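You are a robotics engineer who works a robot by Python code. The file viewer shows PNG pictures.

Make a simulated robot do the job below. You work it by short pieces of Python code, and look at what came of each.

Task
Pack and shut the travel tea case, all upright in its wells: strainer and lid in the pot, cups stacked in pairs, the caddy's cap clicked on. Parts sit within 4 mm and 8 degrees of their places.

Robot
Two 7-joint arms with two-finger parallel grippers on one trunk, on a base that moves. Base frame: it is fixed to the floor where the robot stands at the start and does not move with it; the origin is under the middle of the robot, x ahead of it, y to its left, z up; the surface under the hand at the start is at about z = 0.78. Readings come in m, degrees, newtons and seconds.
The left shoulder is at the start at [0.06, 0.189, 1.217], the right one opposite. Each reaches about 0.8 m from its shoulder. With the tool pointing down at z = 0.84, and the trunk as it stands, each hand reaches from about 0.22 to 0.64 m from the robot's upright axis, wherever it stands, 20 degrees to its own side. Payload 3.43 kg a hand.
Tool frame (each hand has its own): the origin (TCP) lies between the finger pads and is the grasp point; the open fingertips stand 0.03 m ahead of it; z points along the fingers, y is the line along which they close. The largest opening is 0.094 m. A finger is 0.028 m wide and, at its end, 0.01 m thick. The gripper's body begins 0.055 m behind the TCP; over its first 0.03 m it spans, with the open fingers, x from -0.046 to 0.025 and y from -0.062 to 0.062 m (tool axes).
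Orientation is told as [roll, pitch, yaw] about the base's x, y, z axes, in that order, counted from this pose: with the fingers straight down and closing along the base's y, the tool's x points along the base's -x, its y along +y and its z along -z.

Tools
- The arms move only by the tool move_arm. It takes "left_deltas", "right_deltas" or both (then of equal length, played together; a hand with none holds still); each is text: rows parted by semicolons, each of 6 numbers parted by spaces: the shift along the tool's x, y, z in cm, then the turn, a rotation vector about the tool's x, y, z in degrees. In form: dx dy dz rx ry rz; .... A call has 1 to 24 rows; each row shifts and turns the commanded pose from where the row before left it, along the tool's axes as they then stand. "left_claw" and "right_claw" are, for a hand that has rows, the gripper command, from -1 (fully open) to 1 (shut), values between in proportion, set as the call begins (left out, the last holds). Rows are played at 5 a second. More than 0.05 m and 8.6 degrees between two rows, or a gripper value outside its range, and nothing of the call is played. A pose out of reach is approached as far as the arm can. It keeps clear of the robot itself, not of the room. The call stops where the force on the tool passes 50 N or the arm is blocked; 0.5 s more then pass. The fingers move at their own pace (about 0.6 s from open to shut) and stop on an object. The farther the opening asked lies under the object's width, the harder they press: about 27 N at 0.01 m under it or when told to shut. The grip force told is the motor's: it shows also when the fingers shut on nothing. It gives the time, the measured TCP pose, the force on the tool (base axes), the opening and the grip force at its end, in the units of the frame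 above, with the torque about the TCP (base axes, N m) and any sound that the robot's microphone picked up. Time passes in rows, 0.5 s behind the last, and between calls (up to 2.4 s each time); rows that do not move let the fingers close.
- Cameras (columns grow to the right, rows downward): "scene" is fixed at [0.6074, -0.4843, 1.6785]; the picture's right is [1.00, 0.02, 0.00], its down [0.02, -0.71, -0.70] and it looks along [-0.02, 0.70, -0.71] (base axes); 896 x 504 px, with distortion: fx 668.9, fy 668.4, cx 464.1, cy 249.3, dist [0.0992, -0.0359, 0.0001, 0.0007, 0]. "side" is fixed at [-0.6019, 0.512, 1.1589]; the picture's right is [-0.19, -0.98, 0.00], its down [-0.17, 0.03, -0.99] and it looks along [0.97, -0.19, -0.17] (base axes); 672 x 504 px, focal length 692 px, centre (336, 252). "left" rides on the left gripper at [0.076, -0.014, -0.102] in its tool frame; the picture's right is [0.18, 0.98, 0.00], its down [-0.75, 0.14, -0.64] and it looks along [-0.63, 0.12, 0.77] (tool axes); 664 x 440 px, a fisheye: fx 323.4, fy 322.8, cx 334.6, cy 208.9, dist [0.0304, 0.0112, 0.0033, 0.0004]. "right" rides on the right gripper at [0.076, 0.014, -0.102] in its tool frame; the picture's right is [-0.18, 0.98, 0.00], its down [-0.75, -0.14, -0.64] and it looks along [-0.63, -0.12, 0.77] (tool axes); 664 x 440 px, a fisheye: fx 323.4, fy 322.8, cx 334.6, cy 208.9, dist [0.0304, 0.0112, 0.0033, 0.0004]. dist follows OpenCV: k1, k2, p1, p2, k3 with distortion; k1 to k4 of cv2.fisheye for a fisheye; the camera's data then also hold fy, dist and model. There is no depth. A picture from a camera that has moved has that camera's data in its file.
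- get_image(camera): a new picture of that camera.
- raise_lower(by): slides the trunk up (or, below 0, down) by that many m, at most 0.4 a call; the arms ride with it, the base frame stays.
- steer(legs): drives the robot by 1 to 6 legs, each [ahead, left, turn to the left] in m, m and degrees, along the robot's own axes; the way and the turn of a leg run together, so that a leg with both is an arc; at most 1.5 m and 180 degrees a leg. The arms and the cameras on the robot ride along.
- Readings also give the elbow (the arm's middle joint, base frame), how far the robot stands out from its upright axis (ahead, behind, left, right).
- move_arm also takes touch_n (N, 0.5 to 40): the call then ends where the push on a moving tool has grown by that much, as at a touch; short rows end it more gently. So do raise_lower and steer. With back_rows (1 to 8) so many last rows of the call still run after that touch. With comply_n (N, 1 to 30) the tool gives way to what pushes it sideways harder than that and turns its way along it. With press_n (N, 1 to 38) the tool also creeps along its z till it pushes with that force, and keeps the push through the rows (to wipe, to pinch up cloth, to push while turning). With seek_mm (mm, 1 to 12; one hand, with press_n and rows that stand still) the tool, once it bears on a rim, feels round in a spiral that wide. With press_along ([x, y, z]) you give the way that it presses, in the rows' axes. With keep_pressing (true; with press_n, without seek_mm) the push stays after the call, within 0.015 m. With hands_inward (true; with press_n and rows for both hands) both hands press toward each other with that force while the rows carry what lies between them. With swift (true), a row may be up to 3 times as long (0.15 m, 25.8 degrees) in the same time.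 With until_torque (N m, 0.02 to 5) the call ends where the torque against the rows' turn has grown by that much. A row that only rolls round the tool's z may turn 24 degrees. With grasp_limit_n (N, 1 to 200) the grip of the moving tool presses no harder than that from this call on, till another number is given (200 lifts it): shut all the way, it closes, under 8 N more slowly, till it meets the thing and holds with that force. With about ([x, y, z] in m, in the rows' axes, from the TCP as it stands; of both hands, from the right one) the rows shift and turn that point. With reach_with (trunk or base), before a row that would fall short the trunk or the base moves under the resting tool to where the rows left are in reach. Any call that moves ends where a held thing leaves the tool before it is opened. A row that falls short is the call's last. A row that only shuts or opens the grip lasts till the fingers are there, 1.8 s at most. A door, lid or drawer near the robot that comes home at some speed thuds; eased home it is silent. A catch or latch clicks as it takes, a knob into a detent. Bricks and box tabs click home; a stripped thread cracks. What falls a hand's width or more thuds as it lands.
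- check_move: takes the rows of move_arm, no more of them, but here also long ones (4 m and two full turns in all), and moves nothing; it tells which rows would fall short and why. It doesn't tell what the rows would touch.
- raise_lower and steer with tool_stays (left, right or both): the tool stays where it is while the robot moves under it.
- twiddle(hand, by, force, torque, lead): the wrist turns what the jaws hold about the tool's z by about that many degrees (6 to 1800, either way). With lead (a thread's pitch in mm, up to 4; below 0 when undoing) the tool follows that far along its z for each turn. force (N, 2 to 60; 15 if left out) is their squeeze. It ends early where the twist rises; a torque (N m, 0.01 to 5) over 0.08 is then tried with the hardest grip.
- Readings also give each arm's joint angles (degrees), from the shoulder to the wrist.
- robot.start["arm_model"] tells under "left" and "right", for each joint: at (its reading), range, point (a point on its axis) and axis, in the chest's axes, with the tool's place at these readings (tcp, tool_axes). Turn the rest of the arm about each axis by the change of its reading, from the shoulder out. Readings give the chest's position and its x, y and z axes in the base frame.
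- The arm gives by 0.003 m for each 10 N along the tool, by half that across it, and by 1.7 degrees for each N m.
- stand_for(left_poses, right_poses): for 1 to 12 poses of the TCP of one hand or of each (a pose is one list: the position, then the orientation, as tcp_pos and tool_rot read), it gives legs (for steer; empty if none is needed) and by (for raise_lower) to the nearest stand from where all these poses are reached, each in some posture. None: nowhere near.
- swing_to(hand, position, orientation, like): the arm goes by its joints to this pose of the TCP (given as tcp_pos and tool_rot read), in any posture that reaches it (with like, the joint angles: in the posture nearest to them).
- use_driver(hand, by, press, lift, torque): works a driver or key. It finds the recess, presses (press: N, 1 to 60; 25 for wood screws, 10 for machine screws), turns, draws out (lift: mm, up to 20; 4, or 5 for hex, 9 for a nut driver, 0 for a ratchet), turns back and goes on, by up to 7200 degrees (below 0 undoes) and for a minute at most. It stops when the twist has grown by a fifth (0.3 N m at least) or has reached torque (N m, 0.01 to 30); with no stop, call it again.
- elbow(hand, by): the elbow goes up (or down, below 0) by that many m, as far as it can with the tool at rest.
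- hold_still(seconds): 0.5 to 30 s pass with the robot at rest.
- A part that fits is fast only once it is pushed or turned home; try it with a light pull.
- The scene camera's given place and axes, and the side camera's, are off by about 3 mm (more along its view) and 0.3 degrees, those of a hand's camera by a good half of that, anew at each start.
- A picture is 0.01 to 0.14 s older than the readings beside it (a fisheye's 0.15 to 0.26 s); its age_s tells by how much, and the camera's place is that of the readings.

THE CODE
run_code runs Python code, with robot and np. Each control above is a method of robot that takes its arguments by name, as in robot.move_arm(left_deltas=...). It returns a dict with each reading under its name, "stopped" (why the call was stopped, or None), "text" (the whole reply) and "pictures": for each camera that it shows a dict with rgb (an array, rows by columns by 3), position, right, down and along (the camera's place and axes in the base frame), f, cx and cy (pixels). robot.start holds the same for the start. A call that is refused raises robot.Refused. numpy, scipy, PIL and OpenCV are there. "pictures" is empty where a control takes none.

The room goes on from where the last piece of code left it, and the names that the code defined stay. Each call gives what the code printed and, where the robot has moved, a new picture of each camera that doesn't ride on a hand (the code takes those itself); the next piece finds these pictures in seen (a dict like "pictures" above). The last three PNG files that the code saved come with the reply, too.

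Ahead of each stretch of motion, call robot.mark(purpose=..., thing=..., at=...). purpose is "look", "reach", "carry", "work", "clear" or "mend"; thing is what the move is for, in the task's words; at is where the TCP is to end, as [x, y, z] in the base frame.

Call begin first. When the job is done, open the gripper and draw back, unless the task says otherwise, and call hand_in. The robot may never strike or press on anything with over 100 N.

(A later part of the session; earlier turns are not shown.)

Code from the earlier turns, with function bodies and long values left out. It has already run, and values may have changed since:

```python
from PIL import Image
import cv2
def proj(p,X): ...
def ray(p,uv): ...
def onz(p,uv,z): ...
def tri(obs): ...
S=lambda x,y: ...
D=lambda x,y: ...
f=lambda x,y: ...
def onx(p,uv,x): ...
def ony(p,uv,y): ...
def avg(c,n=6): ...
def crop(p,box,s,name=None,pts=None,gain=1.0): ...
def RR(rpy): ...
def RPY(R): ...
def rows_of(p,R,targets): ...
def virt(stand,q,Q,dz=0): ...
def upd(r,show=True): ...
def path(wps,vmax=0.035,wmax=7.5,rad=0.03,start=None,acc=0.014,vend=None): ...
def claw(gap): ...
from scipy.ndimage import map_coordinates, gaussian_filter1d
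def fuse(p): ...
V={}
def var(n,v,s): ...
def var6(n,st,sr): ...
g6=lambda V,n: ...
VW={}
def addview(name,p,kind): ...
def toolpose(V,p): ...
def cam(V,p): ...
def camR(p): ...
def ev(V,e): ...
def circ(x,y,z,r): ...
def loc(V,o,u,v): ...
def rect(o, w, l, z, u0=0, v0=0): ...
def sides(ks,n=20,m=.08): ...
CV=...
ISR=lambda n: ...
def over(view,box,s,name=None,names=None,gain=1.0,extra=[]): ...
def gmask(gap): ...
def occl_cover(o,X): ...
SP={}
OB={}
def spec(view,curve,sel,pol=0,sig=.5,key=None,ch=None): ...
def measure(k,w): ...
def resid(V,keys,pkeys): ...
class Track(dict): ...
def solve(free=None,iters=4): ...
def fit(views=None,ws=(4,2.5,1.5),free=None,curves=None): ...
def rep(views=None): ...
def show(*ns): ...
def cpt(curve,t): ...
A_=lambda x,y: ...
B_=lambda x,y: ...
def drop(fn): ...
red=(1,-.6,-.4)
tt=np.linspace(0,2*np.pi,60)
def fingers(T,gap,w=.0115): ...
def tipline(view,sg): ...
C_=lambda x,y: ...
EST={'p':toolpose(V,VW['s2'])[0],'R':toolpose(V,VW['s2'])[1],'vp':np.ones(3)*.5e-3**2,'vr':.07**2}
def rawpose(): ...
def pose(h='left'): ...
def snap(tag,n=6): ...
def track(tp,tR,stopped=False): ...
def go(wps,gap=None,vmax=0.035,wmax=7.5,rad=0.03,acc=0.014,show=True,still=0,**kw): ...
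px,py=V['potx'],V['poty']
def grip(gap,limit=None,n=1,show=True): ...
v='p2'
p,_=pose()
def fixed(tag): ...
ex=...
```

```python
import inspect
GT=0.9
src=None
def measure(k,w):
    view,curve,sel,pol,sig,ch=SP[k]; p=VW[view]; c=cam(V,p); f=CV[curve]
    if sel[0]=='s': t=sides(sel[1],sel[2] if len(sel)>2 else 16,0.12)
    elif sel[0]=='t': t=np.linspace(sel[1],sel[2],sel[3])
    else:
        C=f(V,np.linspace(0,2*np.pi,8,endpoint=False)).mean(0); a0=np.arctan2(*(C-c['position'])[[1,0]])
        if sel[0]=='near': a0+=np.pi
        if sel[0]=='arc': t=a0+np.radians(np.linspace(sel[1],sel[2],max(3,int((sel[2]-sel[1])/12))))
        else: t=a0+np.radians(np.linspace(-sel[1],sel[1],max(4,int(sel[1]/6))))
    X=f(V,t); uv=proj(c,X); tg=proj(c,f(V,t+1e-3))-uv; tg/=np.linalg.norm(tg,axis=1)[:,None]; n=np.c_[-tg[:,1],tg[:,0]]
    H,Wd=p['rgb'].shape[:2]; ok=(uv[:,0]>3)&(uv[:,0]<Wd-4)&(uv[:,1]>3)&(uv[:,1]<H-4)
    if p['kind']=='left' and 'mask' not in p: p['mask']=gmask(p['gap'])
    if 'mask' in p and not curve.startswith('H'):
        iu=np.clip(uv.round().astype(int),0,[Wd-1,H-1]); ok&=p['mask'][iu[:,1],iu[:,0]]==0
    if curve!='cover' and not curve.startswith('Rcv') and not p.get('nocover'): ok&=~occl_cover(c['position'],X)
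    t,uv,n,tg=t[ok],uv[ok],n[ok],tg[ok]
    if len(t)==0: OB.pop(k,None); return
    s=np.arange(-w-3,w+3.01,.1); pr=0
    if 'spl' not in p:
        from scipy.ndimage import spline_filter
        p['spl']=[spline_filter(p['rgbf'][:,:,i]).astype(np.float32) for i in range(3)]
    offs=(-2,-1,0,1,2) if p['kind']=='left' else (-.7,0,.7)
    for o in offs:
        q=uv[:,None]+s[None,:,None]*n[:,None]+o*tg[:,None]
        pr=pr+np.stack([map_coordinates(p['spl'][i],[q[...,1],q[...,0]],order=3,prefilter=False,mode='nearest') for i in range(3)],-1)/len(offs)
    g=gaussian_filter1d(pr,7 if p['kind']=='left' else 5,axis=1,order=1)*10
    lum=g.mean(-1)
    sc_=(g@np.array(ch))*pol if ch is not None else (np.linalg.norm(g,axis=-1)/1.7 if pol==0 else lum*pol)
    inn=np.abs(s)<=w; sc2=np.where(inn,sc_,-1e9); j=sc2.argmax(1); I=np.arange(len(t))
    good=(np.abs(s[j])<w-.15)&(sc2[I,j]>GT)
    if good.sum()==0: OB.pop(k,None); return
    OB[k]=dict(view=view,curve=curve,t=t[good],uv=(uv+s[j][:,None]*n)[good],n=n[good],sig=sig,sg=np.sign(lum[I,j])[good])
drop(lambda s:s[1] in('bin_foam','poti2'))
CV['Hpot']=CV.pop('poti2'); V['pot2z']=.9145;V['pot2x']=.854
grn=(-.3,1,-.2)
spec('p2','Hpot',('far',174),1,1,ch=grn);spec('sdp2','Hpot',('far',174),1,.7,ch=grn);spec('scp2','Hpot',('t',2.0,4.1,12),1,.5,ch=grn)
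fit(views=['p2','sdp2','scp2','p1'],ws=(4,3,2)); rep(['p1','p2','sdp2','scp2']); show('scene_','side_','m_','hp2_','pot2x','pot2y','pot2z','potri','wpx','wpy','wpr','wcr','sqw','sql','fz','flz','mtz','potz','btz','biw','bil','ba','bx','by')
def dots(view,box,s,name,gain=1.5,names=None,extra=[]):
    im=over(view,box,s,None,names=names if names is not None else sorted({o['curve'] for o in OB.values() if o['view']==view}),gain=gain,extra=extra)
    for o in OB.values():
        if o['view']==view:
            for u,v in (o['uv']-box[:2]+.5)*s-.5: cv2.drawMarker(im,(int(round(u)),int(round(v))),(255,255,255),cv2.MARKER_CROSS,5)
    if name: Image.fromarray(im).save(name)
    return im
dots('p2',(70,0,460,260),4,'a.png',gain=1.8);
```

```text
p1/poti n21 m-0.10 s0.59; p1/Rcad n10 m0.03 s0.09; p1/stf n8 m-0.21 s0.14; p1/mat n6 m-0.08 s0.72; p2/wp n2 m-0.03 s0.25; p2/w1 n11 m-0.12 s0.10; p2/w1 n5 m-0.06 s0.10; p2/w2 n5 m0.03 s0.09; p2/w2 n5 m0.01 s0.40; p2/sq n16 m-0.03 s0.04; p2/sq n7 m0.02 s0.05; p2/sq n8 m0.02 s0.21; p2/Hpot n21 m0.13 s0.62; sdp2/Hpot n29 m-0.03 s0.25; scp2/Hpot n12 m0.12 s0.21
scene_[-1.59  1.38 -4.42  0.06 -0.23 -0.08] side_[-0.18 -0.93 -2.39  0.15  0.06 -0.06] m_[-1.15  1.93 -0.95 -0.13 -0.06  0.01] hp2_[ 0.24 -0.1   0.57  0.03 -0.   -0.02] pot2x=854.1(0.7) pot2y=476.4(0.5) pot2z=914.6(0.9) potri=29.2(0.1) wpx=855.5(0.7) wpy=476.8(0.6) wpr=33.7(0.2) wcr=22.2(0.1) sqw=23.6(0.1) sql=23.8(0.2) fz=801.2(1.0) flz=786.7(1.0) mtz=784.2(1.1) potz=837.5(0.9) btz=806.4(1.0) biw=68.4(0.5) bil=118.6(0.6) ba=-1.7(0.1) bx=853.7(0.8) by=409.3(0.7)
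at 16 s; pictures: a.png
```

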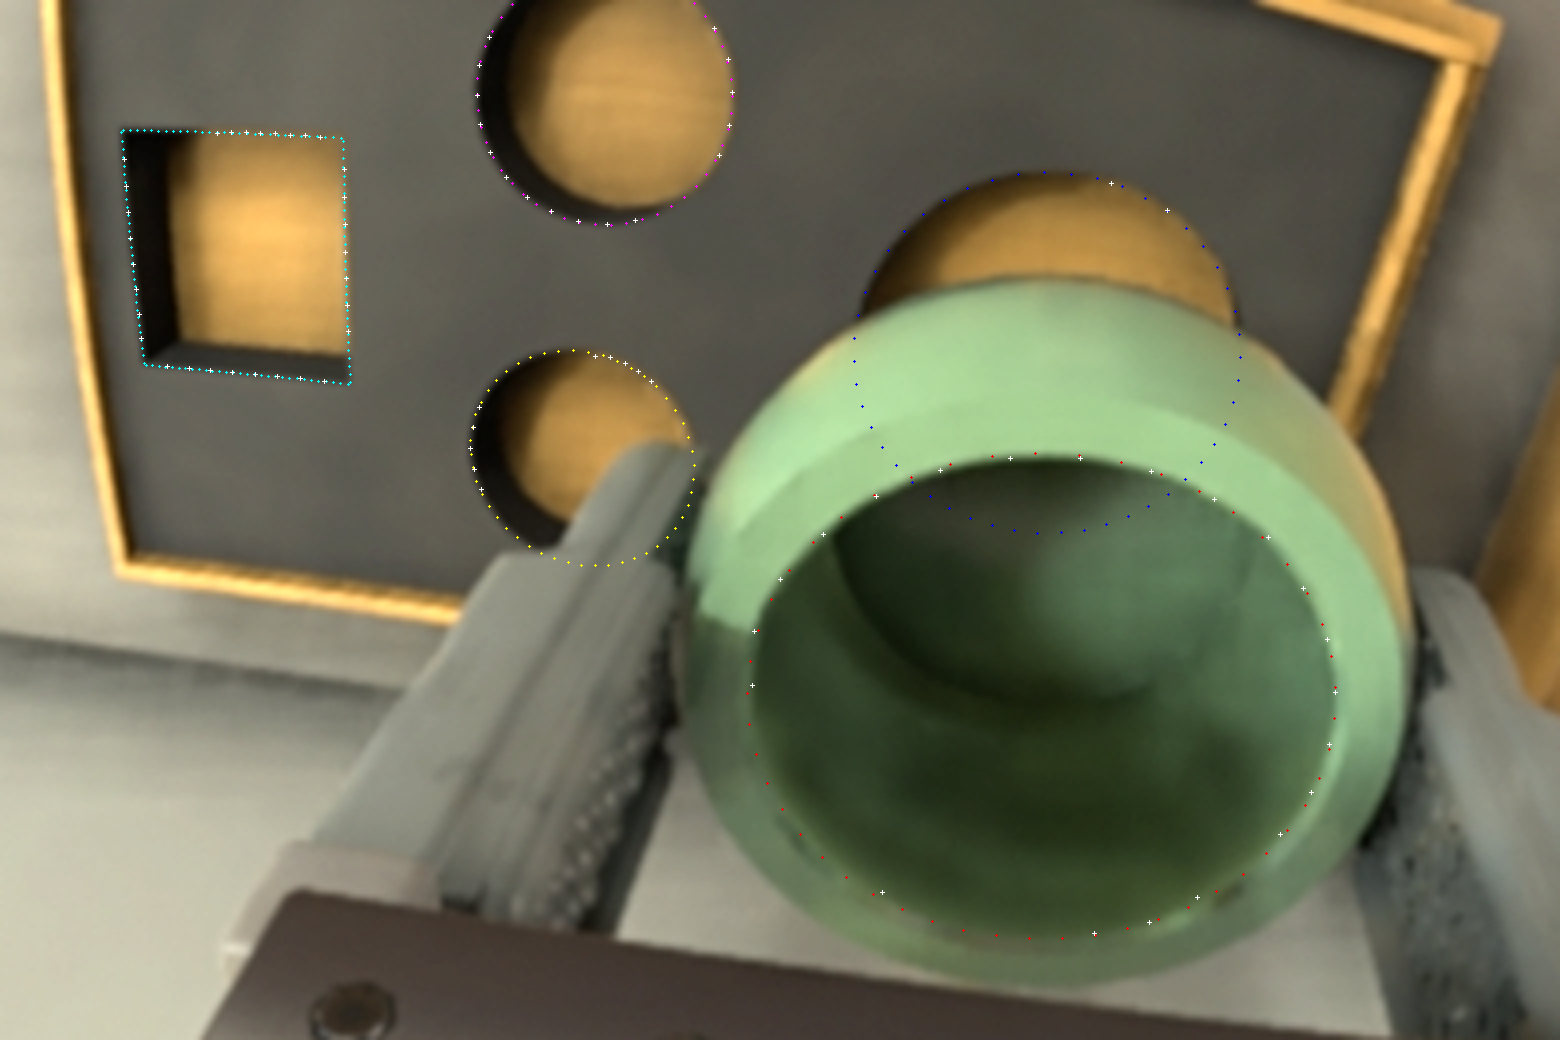

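```python
def sync(view):
    EST['p'],EST['R']=toolpose(V,VW[view])
sync('p2'); p,_=pose()
d=np.array([V['wpx']-V['pot2x'],V['wpy']-V['pot2y'],0])
zf=p[2]-(V['pot2z']-(V['potz']-V['mtz'])-V['flz']); print('expected z',zf)
r=go([(p+d+[0,0,-.04],RR([0,0,0])),([*(p+d)[:2],zf-.002],None)],vmax=.01,acc=.002,touch_n=4)
snap('p3');fixed('p3')
crop(VW['sdp3'],(180,230,300,325),8,'a.png');over('p3',(0,0,664,300),2,'b.png',gain=1.5);
```

```text
expected z 0.841596310990471
time: 19.9 | left_tcp_pos: [0.8574, 0.4777, 0.8412] | left_tool_rot: [0.1, 0.1, -0.1] | left_wrist_force: [-0.2, 0.2, -1.3] | left_wrist_torque: [-0.03, 0.0, -0.01] | left_finger_gap: 0.0794 | left_gripper_force: 16.1 | left_joint angles: [96.9, 91.9, -3.8, 50.3, -0.1, 41.6, -7.7] | left joints allow a turn about the tool's z of: [160.0, -180.0] | robot x, y, heading: [0.1475, 0.4686, -89.2] | chest position: [0.1485, 0.4652, 1.2606]
meas-target mm [-0.6  0.1  1. ] deg [ 0.13  0.09 -0.1 ] EST [0.857  0.4772 0.84  ] [ 0.06  0.04 -0.05]
at 20 s; pictures: scene, side, a.png, b.png
```

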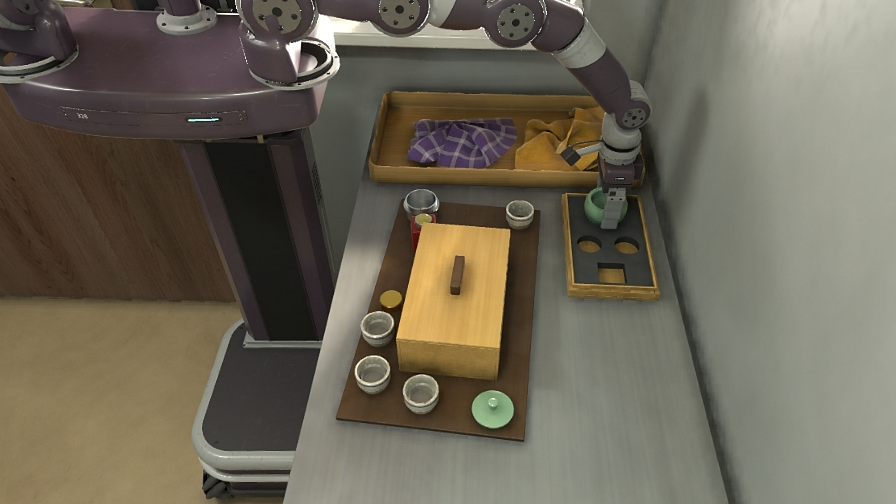

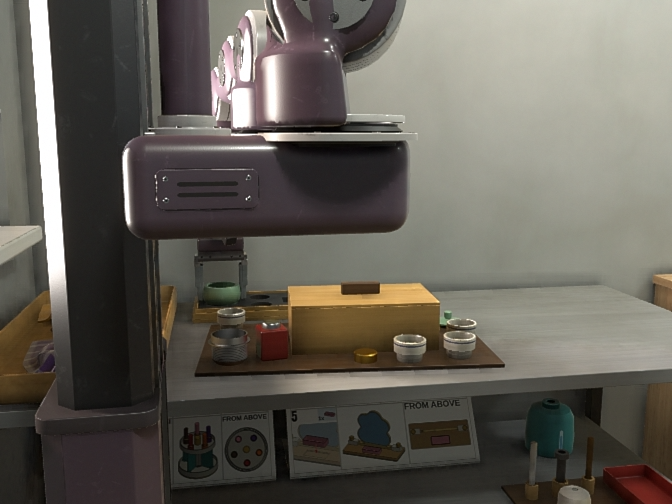

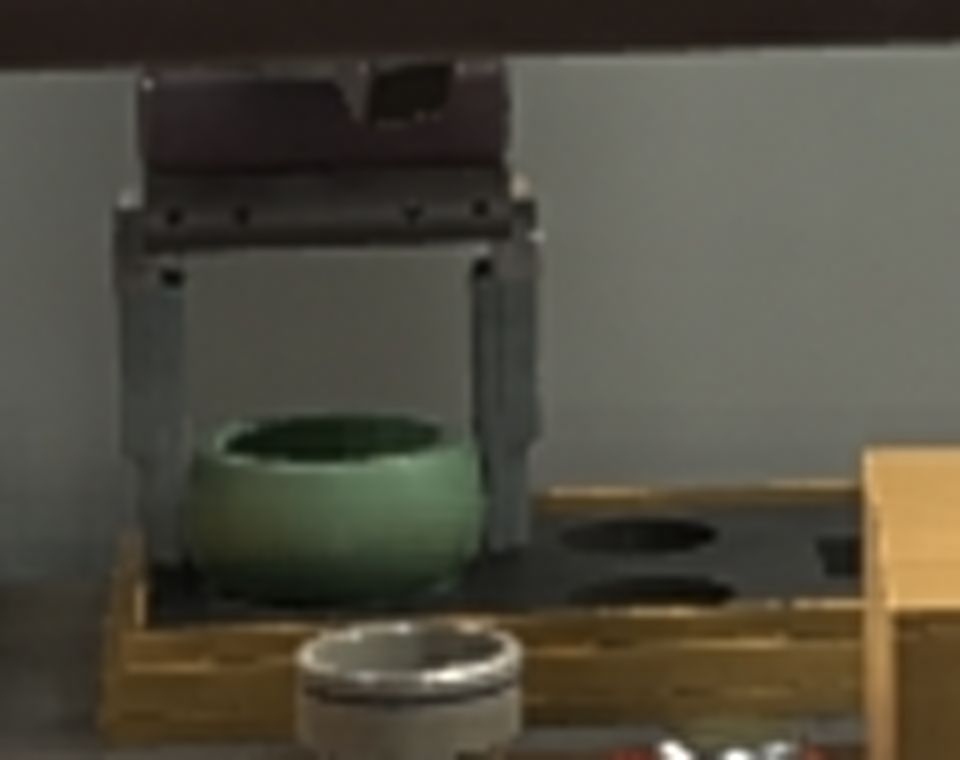

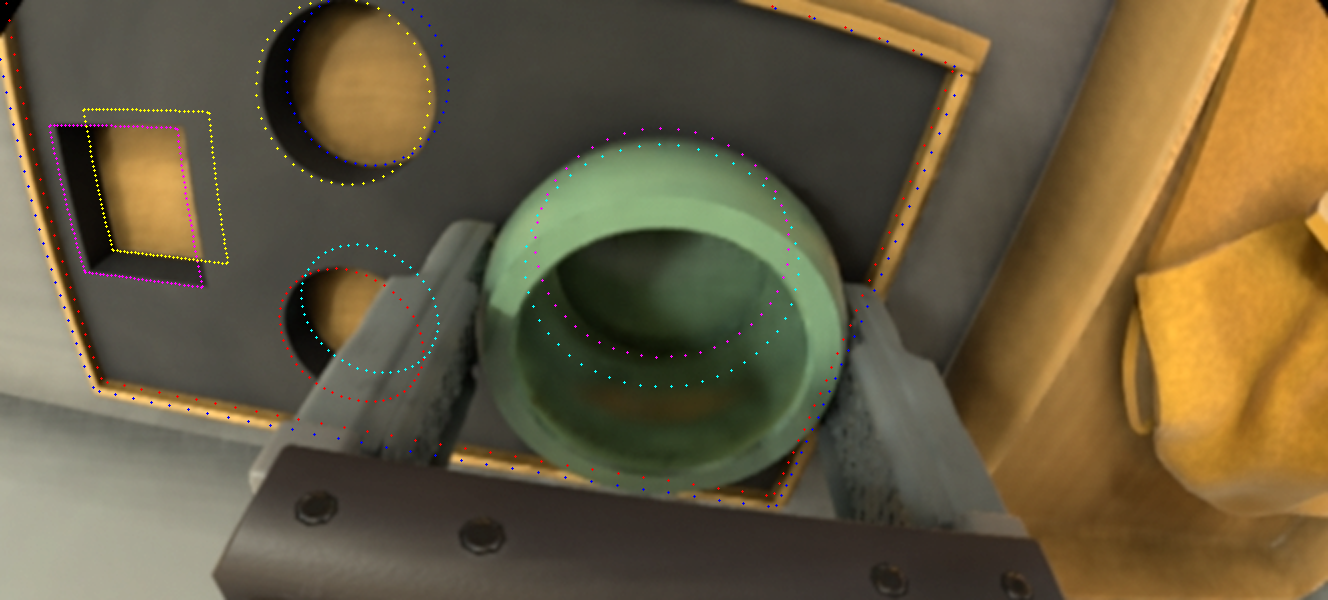

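```python
def casespec(v,w1=True,w2=True,sq=True,sig=.8):
    if w1: spec(v,'w1',('far',80),1,sig);spec(v,'w1',('near',50),-1,sig)
    if w2: spec(v,'w2',('t',-2.0,-.6,8),1,sig)
    if sq: spec(v,'sq',('s',[0,3],8),1,sig);spec(v,'sq',('s',[1],8),-1,sig);spec(v,'sq',('t',2.1,2.4,6),-1,sig)
casespec('p3');spec('p3','w1b',('t',-.2,.7,6),-1,1);spec('p3','sqb',('t',.3,.7,6),-1,1)
p,_=pose()
for n,x in zip('xyz',p+[-.0017,0,-.001]): var('pot3'+n,x,.01)
CV['Hpot3']=circ('pot3x','pot3y','pot3z','potri')
spec('p3','Hpot3',('far',174),1,1,ch=grn);spec('sdp3','Hpot3',('far',174),1,.7,ch=grn);spec('scp3','Hpot3',('t',2.2,4.1,12),1,.5,ch=grn)
fit(views=['p3','sdp3','scp3'],ws=(5,3,2)); rep(['p3','sdp3','scp3']); show('m_','hp3_','hp2_','pot3x','pot3y','pot3z','wpx','wpy','fz','flz','mtz','potz','btz')
print('gap under pot',V['pot3z']-(V['potz']-V['mtz'])-V['flz'])
```

```text
p3/w1 n13 m-0.09 s0.12; p3/w1 n7 m-0.14 s0.63; p3/w2 n5 m-0.08 s0.09; p3/sq n16 m0.02 s0.09; p3/sq n7 m-0.11 s0.08; p3/sq n6 m-0.08 s0.17; p3/w1b n6 m0.10 s0.39; p3/sqb n6 m0.01 s0.00; p3/Hpot3 n22 m0.04 s0.79; sdp3/Hpot3 n29 m0.06 s0.28; scp3/Hpot3 n12 m0.00 s0.22
m_[-1.16  1.92 -0.93 -0.13 -0.05  0.  ] hp3_[-0.19 -0.52  0.82 -0.02 -0.01 -0.01] hp2_[ 0.46  0.18  0.22  0.05 -0.01 -0.01] pot3x=855.4(0.6) pot3y=476.6(0.4) pot3z=838.3(0.9) wpx=855.8(0.6) wpy=477.2(0.5) fz=800.6(0.9) flz=786.2(1.0) mtz=783.8(1.0) potz=837.2(0.9) btz=805.9(0.9)
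gap under pot -0.0012987808177005178
at 20 s; pictures: none, as the robot has not moved
```

```python
sync('p3'); p,_=pose()
robot.mark(purpose='clear',thing='pot',at=[p[0],p[1],0.91])
grip(0.094)
snap('p4')
robot.mark(purpose='reach',thing='strainer',at=[V['stx'],V['sty'],0.854])
go([([p[0],p[1],0.915],None),([V['stx'],V['sty'],0.89],RR([0,0,-55]))],rad=.035)
snap('t1');fixed('t1')
over('t1',(0,0,664,300),2.4,'a.png',gain=1.3);
```

```text
time: 20.7 | left_tcp_pos: [0.8571, 0.4777, 0.8412] | left_tool_rot: [0.2, -0.4, -0.2] | left_wrist_force: [0.3, 0.7, -0.1] | left_mean force: [0.04, 0.35, -0.56] | left_wrist_torque: [0.0, 0.02, -0.01] | left_finger_gap: 0.094 | left_gripper_force: 0.0 | left_joint angles: [96.9, 91.4, -3.5, 51.0, -0.1, 40.6, -7.7] | left joints allow a turn about the tool's z of: [160.0, -180.0] | robot x, y, heading: [0.1475, 0.4686, -89.2] | chest position: [0.1483, 0.4652, 1.2606]
meas-target mm [-0.5  0.7  0. ] deg [ 0.12 -0.41 -0.08] EST [0.8566 0.4769 0.8408] [ 0.16 -0.36 -0.13]
time: 24.6 | left_tcp_pos: [0.5053, 0.4752, 0.8916] | left_tool_rot: [-0.6, -0.1, -54.8] | left_wrist_force: [0.3, -0.1, -0.3] | left_wrist_torque: [-0.01, -0.02, -0.03] | left_finger_gap: 0.094 | left_gripper_force: 0.0 | left_joint angles: [111.3, 49.2, 33.0, 126.3, -0.5, -28.0, -76.3] | left joints allow a turn about the tool's z of: [90.0, -240.0] | robot x, y, heading: [0.1475, 0.4686, -89.2] | chest position: [0.147, 0.4644, 1.2595]
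meas-target mm [ 0.3 -0.6  1.3] deg [-0.37  0.43  0.2 ] EST [0.5053 0.4751 0.8909] [ -0.54  -0.05 -54.81]
at 25 s; pictures: scene, side, a.png
```

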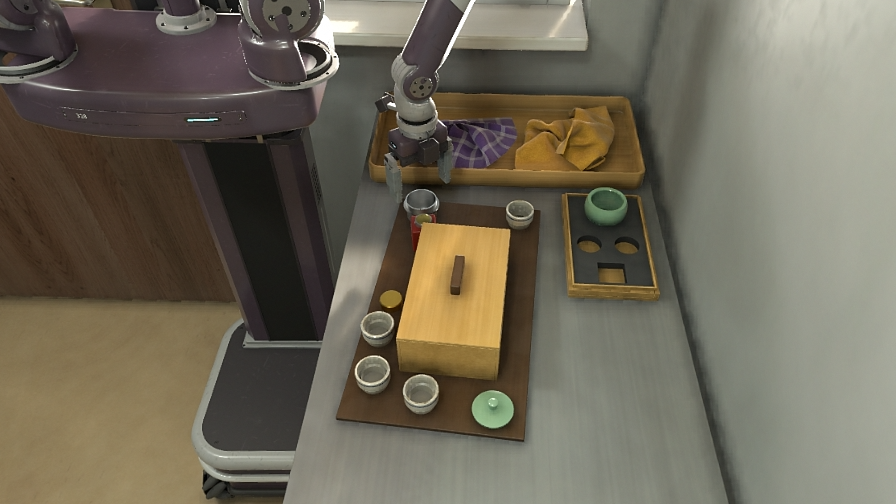

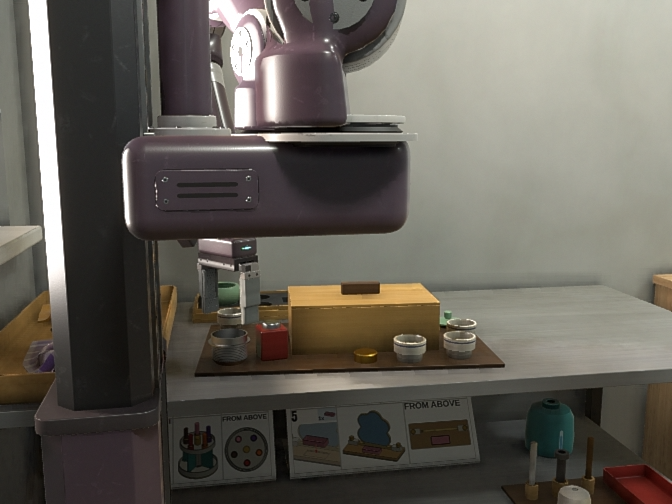

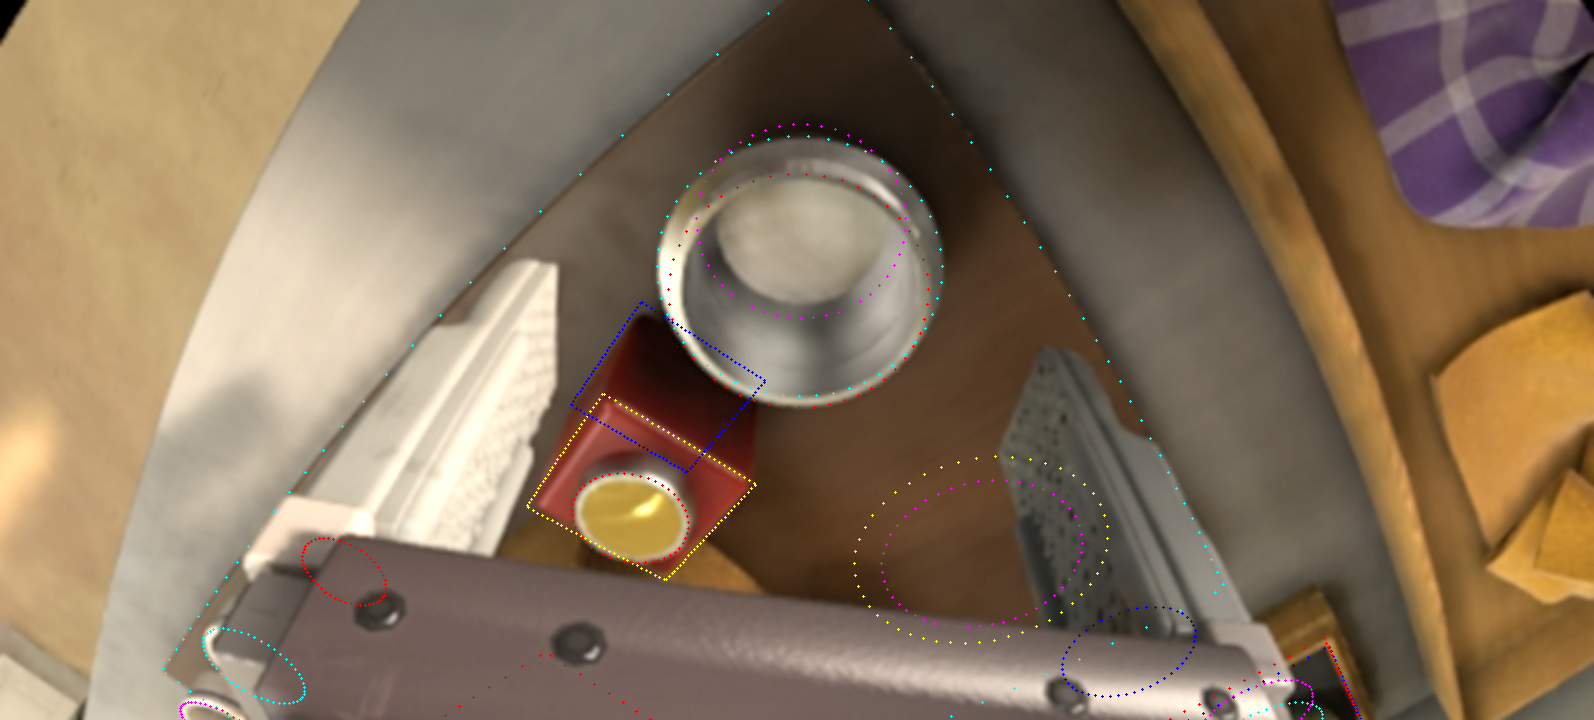

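```python
v='t1'
spec(v,'stf',('near',95),-1,.8);spec(v,'sto',('far',45),-1,.8);spec(v,'neck',('far',100),-1,.8,ch=(-.5,1,.5));spec(v,'Rcad',('s',[0],8),-1,1,ch=red)
spec(v,'mat',('t',1.5,1.9,10),1,1.5)
CV['poti4']=circ('pot4x','pot4y','pot4z','potri')
for n in 'xyz': var('pot4'+n,V['pot3'+n],.01)
spec('p4','poti4',('far',174),1,1,ch=grn);casespec('p4');spec('sct1','poti4',('far',174),1,.5,ch=grn)
fit(views=[v,'p4','sct1'],ws=(4,3,2)); rep([v,'p4','sct1']); show('m_','ht1_','hp4_','pot4x','pot4y','pot4z','stx','sty','stz','str','stfz','stfr','mtz','cdx','cdy','cdz','cda','cdw','nkz','nkr')
dots('t1',(210,30,420,250),5,'a.png',gain=1.2);over('sd0',(200,315,300,372),14,'b.png',names=['sto','stf','neck','Rcad']);
```

```text
t1/stf n15 m-0.05 s0.25; t1/sto n7 m0.06 s0.14; t1/neck n16 m-0.04 s0.21; t1/Rcad n8 m0.36 s0.06; t1/mat n1 m1.36 s0.00; p4/poti4 n25 m-0.21 s0.60; p4/w1 n13 m-0.14 s0.11; p4/w1 n7 m-0.16 s0.42; p4/w2 n2 m-0.10 s0.05; p4/sq n16 m0.00 s0.06; p4/sq n7 m0.04 s0.07; p4/sq n6 m-0.11 s0.11; sct1/poti4 n29 m0.01 s0.28
m_[-1.2   1.9  -0.87 -0.15 -0.06  0.02] ht1_[-0.09 -0.21  0.62 -0.01 -0.01  0.01] hp4_[-0.09  0.42 -0.75  0.03  0.01 -0.02] pot4x=856.1(0.5) pot4y=477.0(0.4) pot4z=836.7(0.9) stx=505.3(0.4) sty=475.5(0.3) stz=833.1(0.9) str=29.3(0.3) stfz=820.7(1.1) stfr=34.2(0.2) mtz=783.8(0.9) cdx=514.6(0.4) cdy=405.5(0.3) cdz=835.1(1.0) cda=8.1(0.4) cdw=23.1(0.2) nkz=846.2(0.9) nkr=15.2(0.2)
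at 25 s; pictures: a.png, b.png
```

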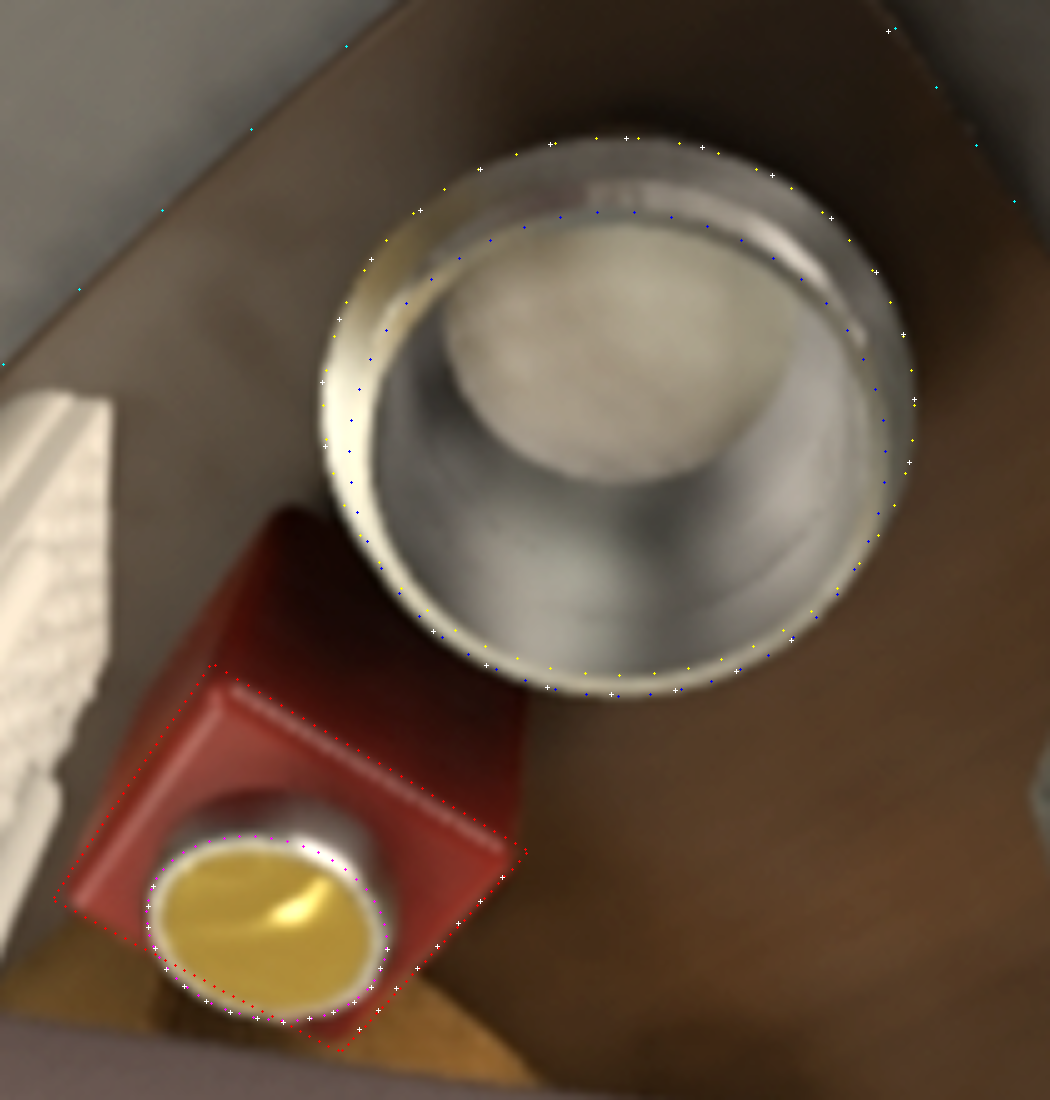

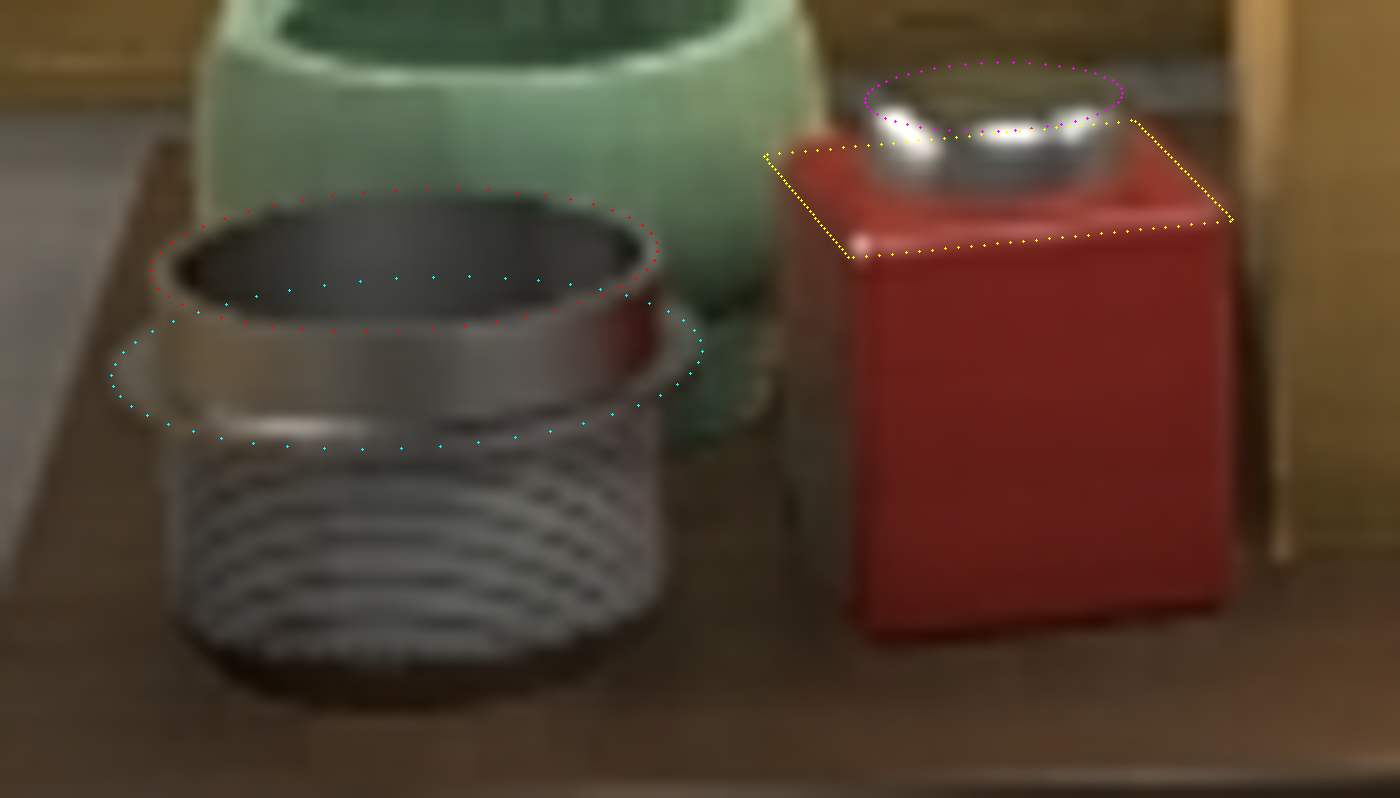

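```python
sync('t1')
Ys=RR([0,0,-55])
go([([V['stx'],V['sty'],0.8545],Ys)],gap=0.076,vmax=.02,acc=.008)
snap('t2')
grip(0,limit=15)
snap('t3')
a=over('t2',(180,20,480,250),3,names=['sto','stf']);b=over('t3',(180,20,480,250),3,names=['sto','stf']);Image.fromarray(np.hstack([a,b])).save('a.png')
fixed('t3');crop(VW['sdt3'],(190,300,290,372),12,'b.png');
```

```text
time: 25.9 | left_tcp_pos: [0.5061, 0.4766, 0.8544] | left_tool_rot: [0.3, -0.1, -54.7] | left_wrist_force: [1.1, -0.5, -0.2] | left_wrist_torque: [0.02, -0.01, 0.01] | left_finger_gap: 0.0763 | left_gripper_force: 0.0 | left_joint angles: [111.4, 56.4, 35.0, 119.4, 0.0, -31.2, -76.9] | left joints allow a turn about the tool's z of: [90.0, -250.0] | robot x, y, heading: [0.1475, 0.4686, -89.2] | chest position: [0.147, 0.4645, 1.2595]
meas-target mm [ 0.7  1.  -0.8] deg [ 0.11 -0.34  0.29] EST [0.5056 0.476  0.8541] [  0.33  -0.1  -54.72]
time: 27.2 | left_tcp_pos: [0.5061, 0.4762, 0.8546] | left_tool_rot: [0.4, 0.1, -54.8] | left_wrist_force: [-0.9, 0.7, 2.2] | left_mean force: [0.02, 0.27, 0.65] | left_wrist_torque: [0.06, 0.04, -0.02] | left_finger_gap: 0.0567 | left_gripper_force: 13.3 | left_joint angles: [111.0, 56.4, 35.0, 119.4, 0.3, -31.2, -76.8] | left joints allow a turn about the tool's z of: [90.0, -250.0] | robot x, y, heading: [0.1475, 0.4686, -89.2] | chest position: [0.1468, 0.4646, 1.2595]
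meas-target mm [0.1 0.3 0.4] deg [ 0.16  0.03 -0.06] EST [0.5057 0.4761 0.8543] [  0.36  -0.02 -54.75]
at 27 s; pictures: scene, side, a.png, b.png
```

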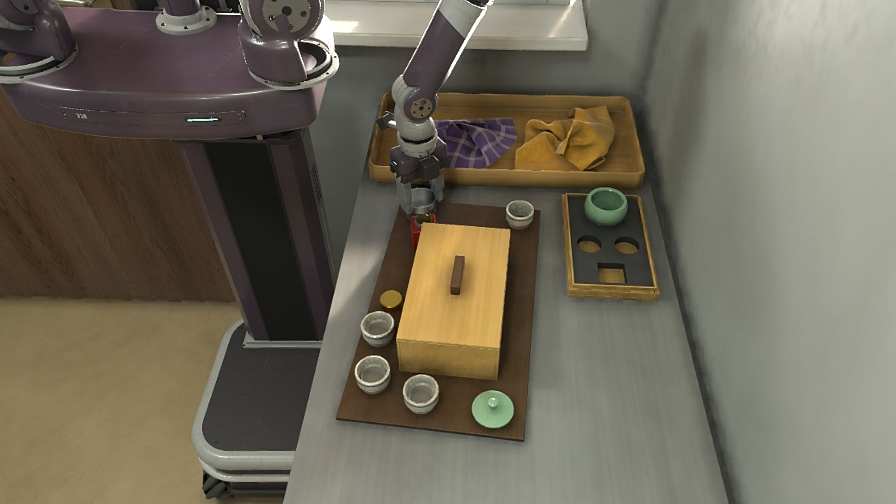

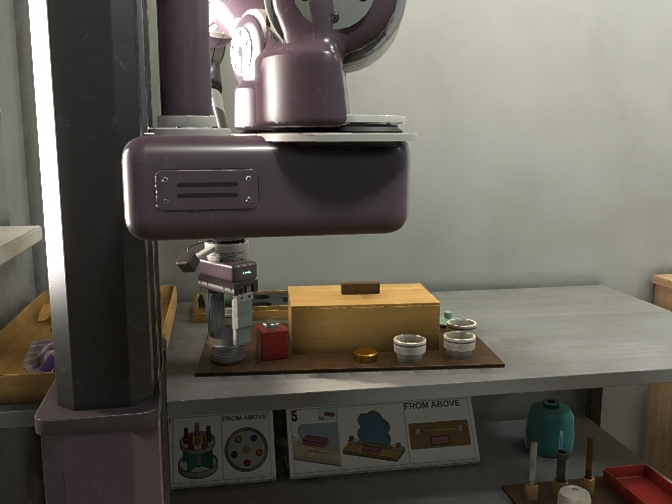

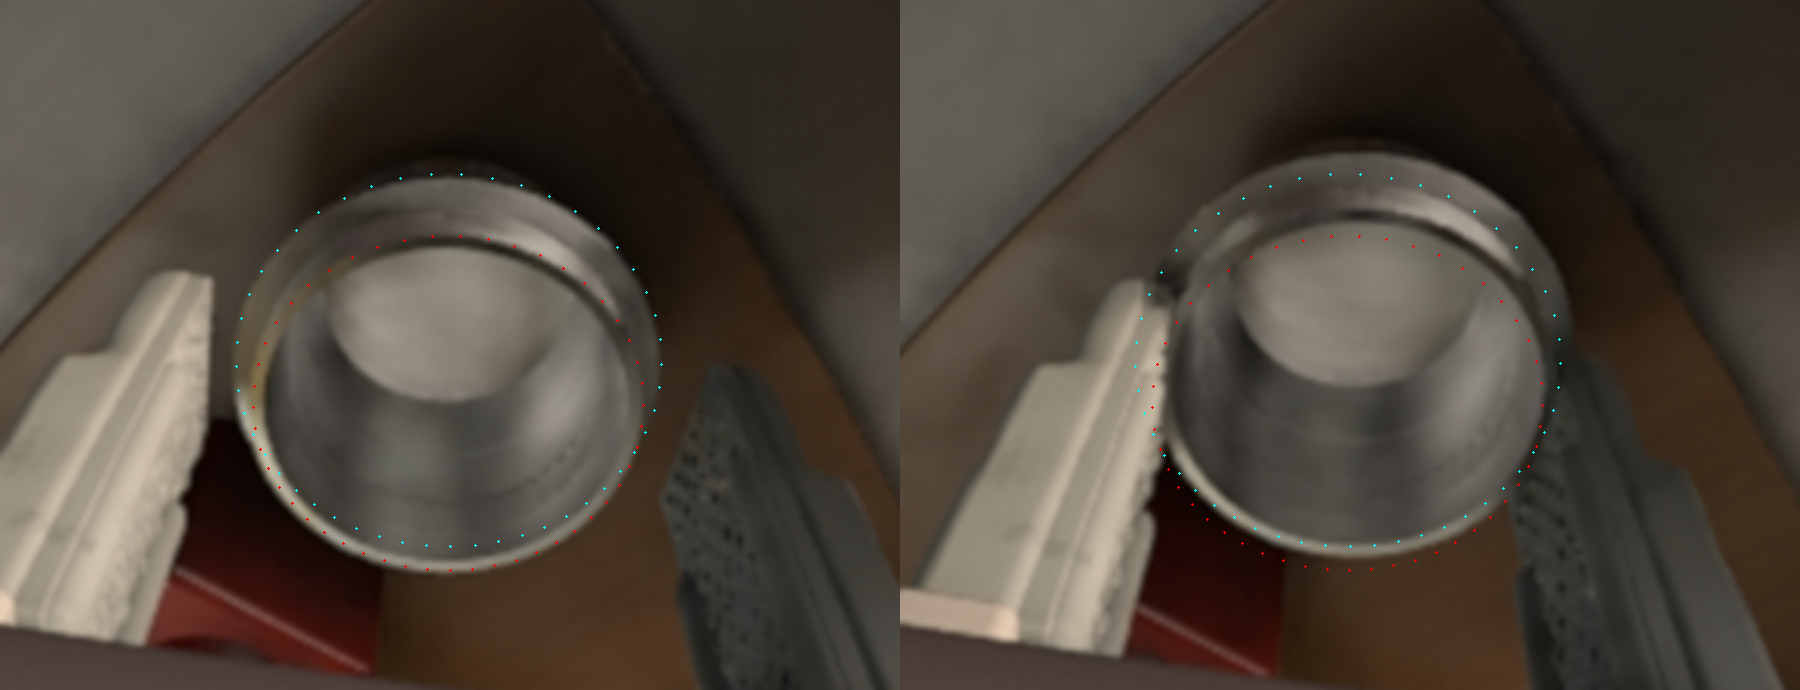

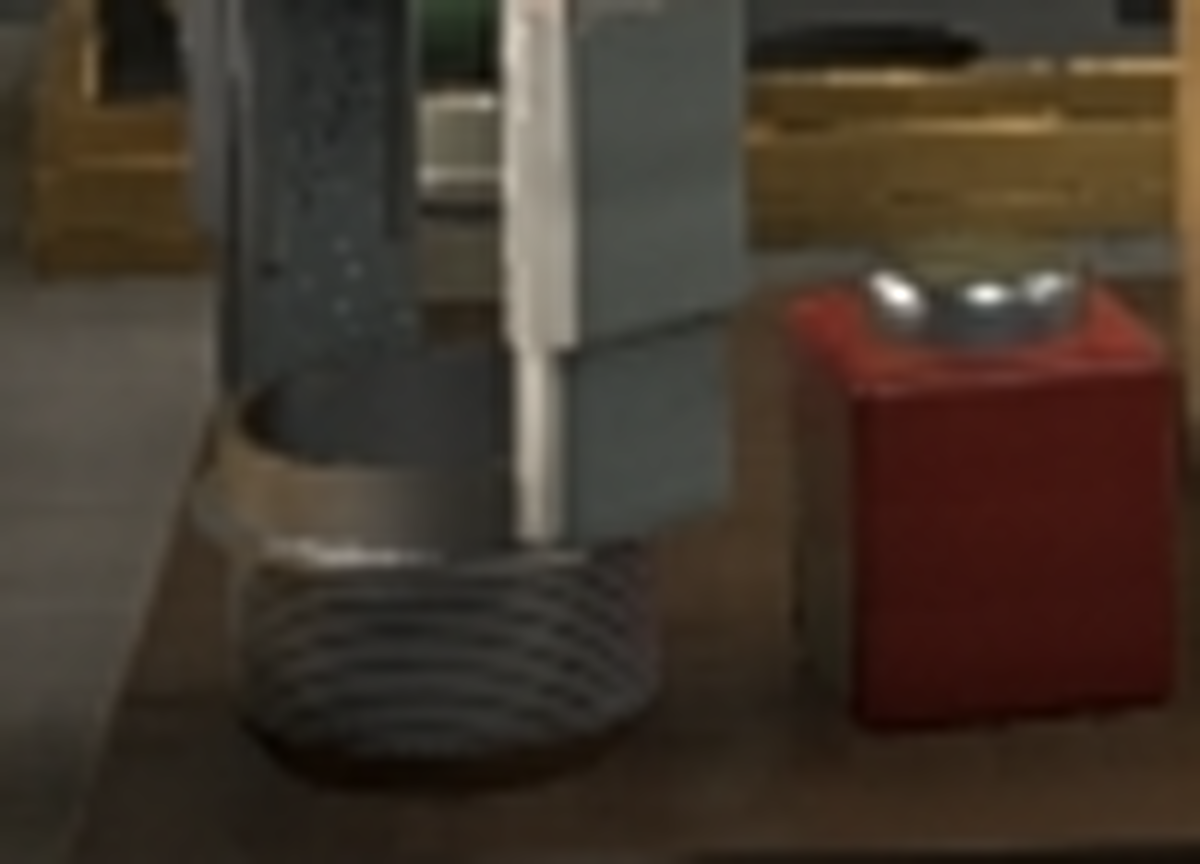

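```python
def held(name,view,x=0,y=0,z=0,R=None,tilt=3):
    """object frame in the tool: origin (x,y,z), axes upright at the grasp"""
    for n,v in zip('xyz',(x,y,z)): var(name+n,v,.005)
    var(name+'ra',0,np.radians(tilt));var(name+'pa',0,np.radians(tilt));var(name+'ya',0,np.radians(3))
    HR[name]=VW[view]['T'][1].T@(np.eye(3) if R is None else R)
HR={}
def hpose(V,name,view=None):
    T,R=toolpose(V,VW[view]) if view else pose()
    return T+R@np.array([V[name+n] for n in 'xyz']),R@cv2.Rodrigues(np.array([V[name+'ra'],V[name+'pa'],V[name+'ya']]))[0]@HR[name]
def hcirc(name,view,dz,r):
    def f(V,t):
        o,R=hpose(V,name,view); rr=ev(V,r); a=np.arctan2(R[1,0],R[0,0])
        return o+np.c_[rr*np.cos(t-a),rr*np.sin(t-a),ev(V,dz)+0*t]@R.T
    return f
spec('t2','stf',('near',80),-1,.8);spec('t2','sto',('far',50),-1,.8)
held('hs','t3',.003,0,.021)
def stspec(v,hv):
    CV['Hsf'+hv]=hcirc('hs',hv,lambda V:V['stfz']-V['stz'],'stfr');CV['Hso'+hv]=hcirc('hs',hv,0,'str')
    spec(v,'Hsf'+hv,('near',70),-1,.8);spec(v,'Hso'+hv,('far',50),-1,.8)
stspec('t3','t3')
fit(views=['t2','t3'],ws=(4,3,2)); rep(['t2','t3']); show('hsx','hsy','hsz','hsra','hspa','str','stfr','stz','stfz','ht2_','ht3_')
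p,Q=pose(); o,Ro=hpose(V,'hs')
tgt=np.array([V['pot4x'],V['pot4y'],0])+(p-o)*[1,1,0]
robot.mark(purpose='carry',thing='strainer',at=[tgt[0],tgt[1],0.871])
go([([p[0],p[1],0.94],None),([tgt[0],tgt[1],0.932],None)],rad=.035)
snap('t4');fixed('t4');stspec('t4','t4')
ex=[hcirc('hs','t4',-.043,.0283)(V,tt)]
over('t4',(100,0,560,260),3,'a.png',names=['Hsft4','Hsot4','poti4','w1','w2','sq','bin_top'],gain=1.4)
a=over('sdt4',(180,230,280,325),8,names=['Hsft4','Hsot4','poti4'],extra=ex);b=over('sct4',(565,140,665,235),8,names=['Hsft4','Hsot4','poti4'],extra=ex);Image.fromarray(np.hstack([a,b])).save('b.png')
```

```text
t2/stf n13 m0.04 s0.19; t2/sto n8 m0.05 s0.18; t3/Hsft3 n9 m0.05 s0.15; t3/Hsot3 n8 m-0.01 s0.10
hsx=3.7(0.4) hsy=0.2(0.4) hsz=20.0(1.1) hsra=1.2(1.4) hspa=0.6(1.5) str=29.3(0.3) stfr=34.1(0.1) stz=833.2(0.8) stfz=821.2(0.9) ht2_[ 0.03  0.42  0.01  0.   -0.   -0.  ] ht3_[ 0.  0.  0. -0.  0. -0.]
time: 30.7 | left_tcp_pos: [0.8592, 0.4731, 0.9292] | left_tool_rot: [0.4, 0.1, -54.8] | left_wrist_force: [0.2, 0.4, -0.3] | left_wrist_torque: [-0.01, 0.01, -0.01] | left_finger_gap: 0.0564 | left_gripper_force: 13.2 | left_joint angles: [96.3, 75.4, -1.7, 63.8, -0.4, 42.1, -61.6] | left joints allow a turn about the tool's z of: [110.0, -230.0] | robot x, y, heading: [0.1475, 0.4686, -89.2] | chest position: [0.1487, 0.4646, 1.2598]
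meas-target mm [ 0.8 -0.3 -2.6] deg [ 0.08  0.01 -0.06] EST [0.8585 0.4735 0.9295] [  0.39   0.03 -54.79]
at 31 s; pictures: scene, side, a.png, b.png
```

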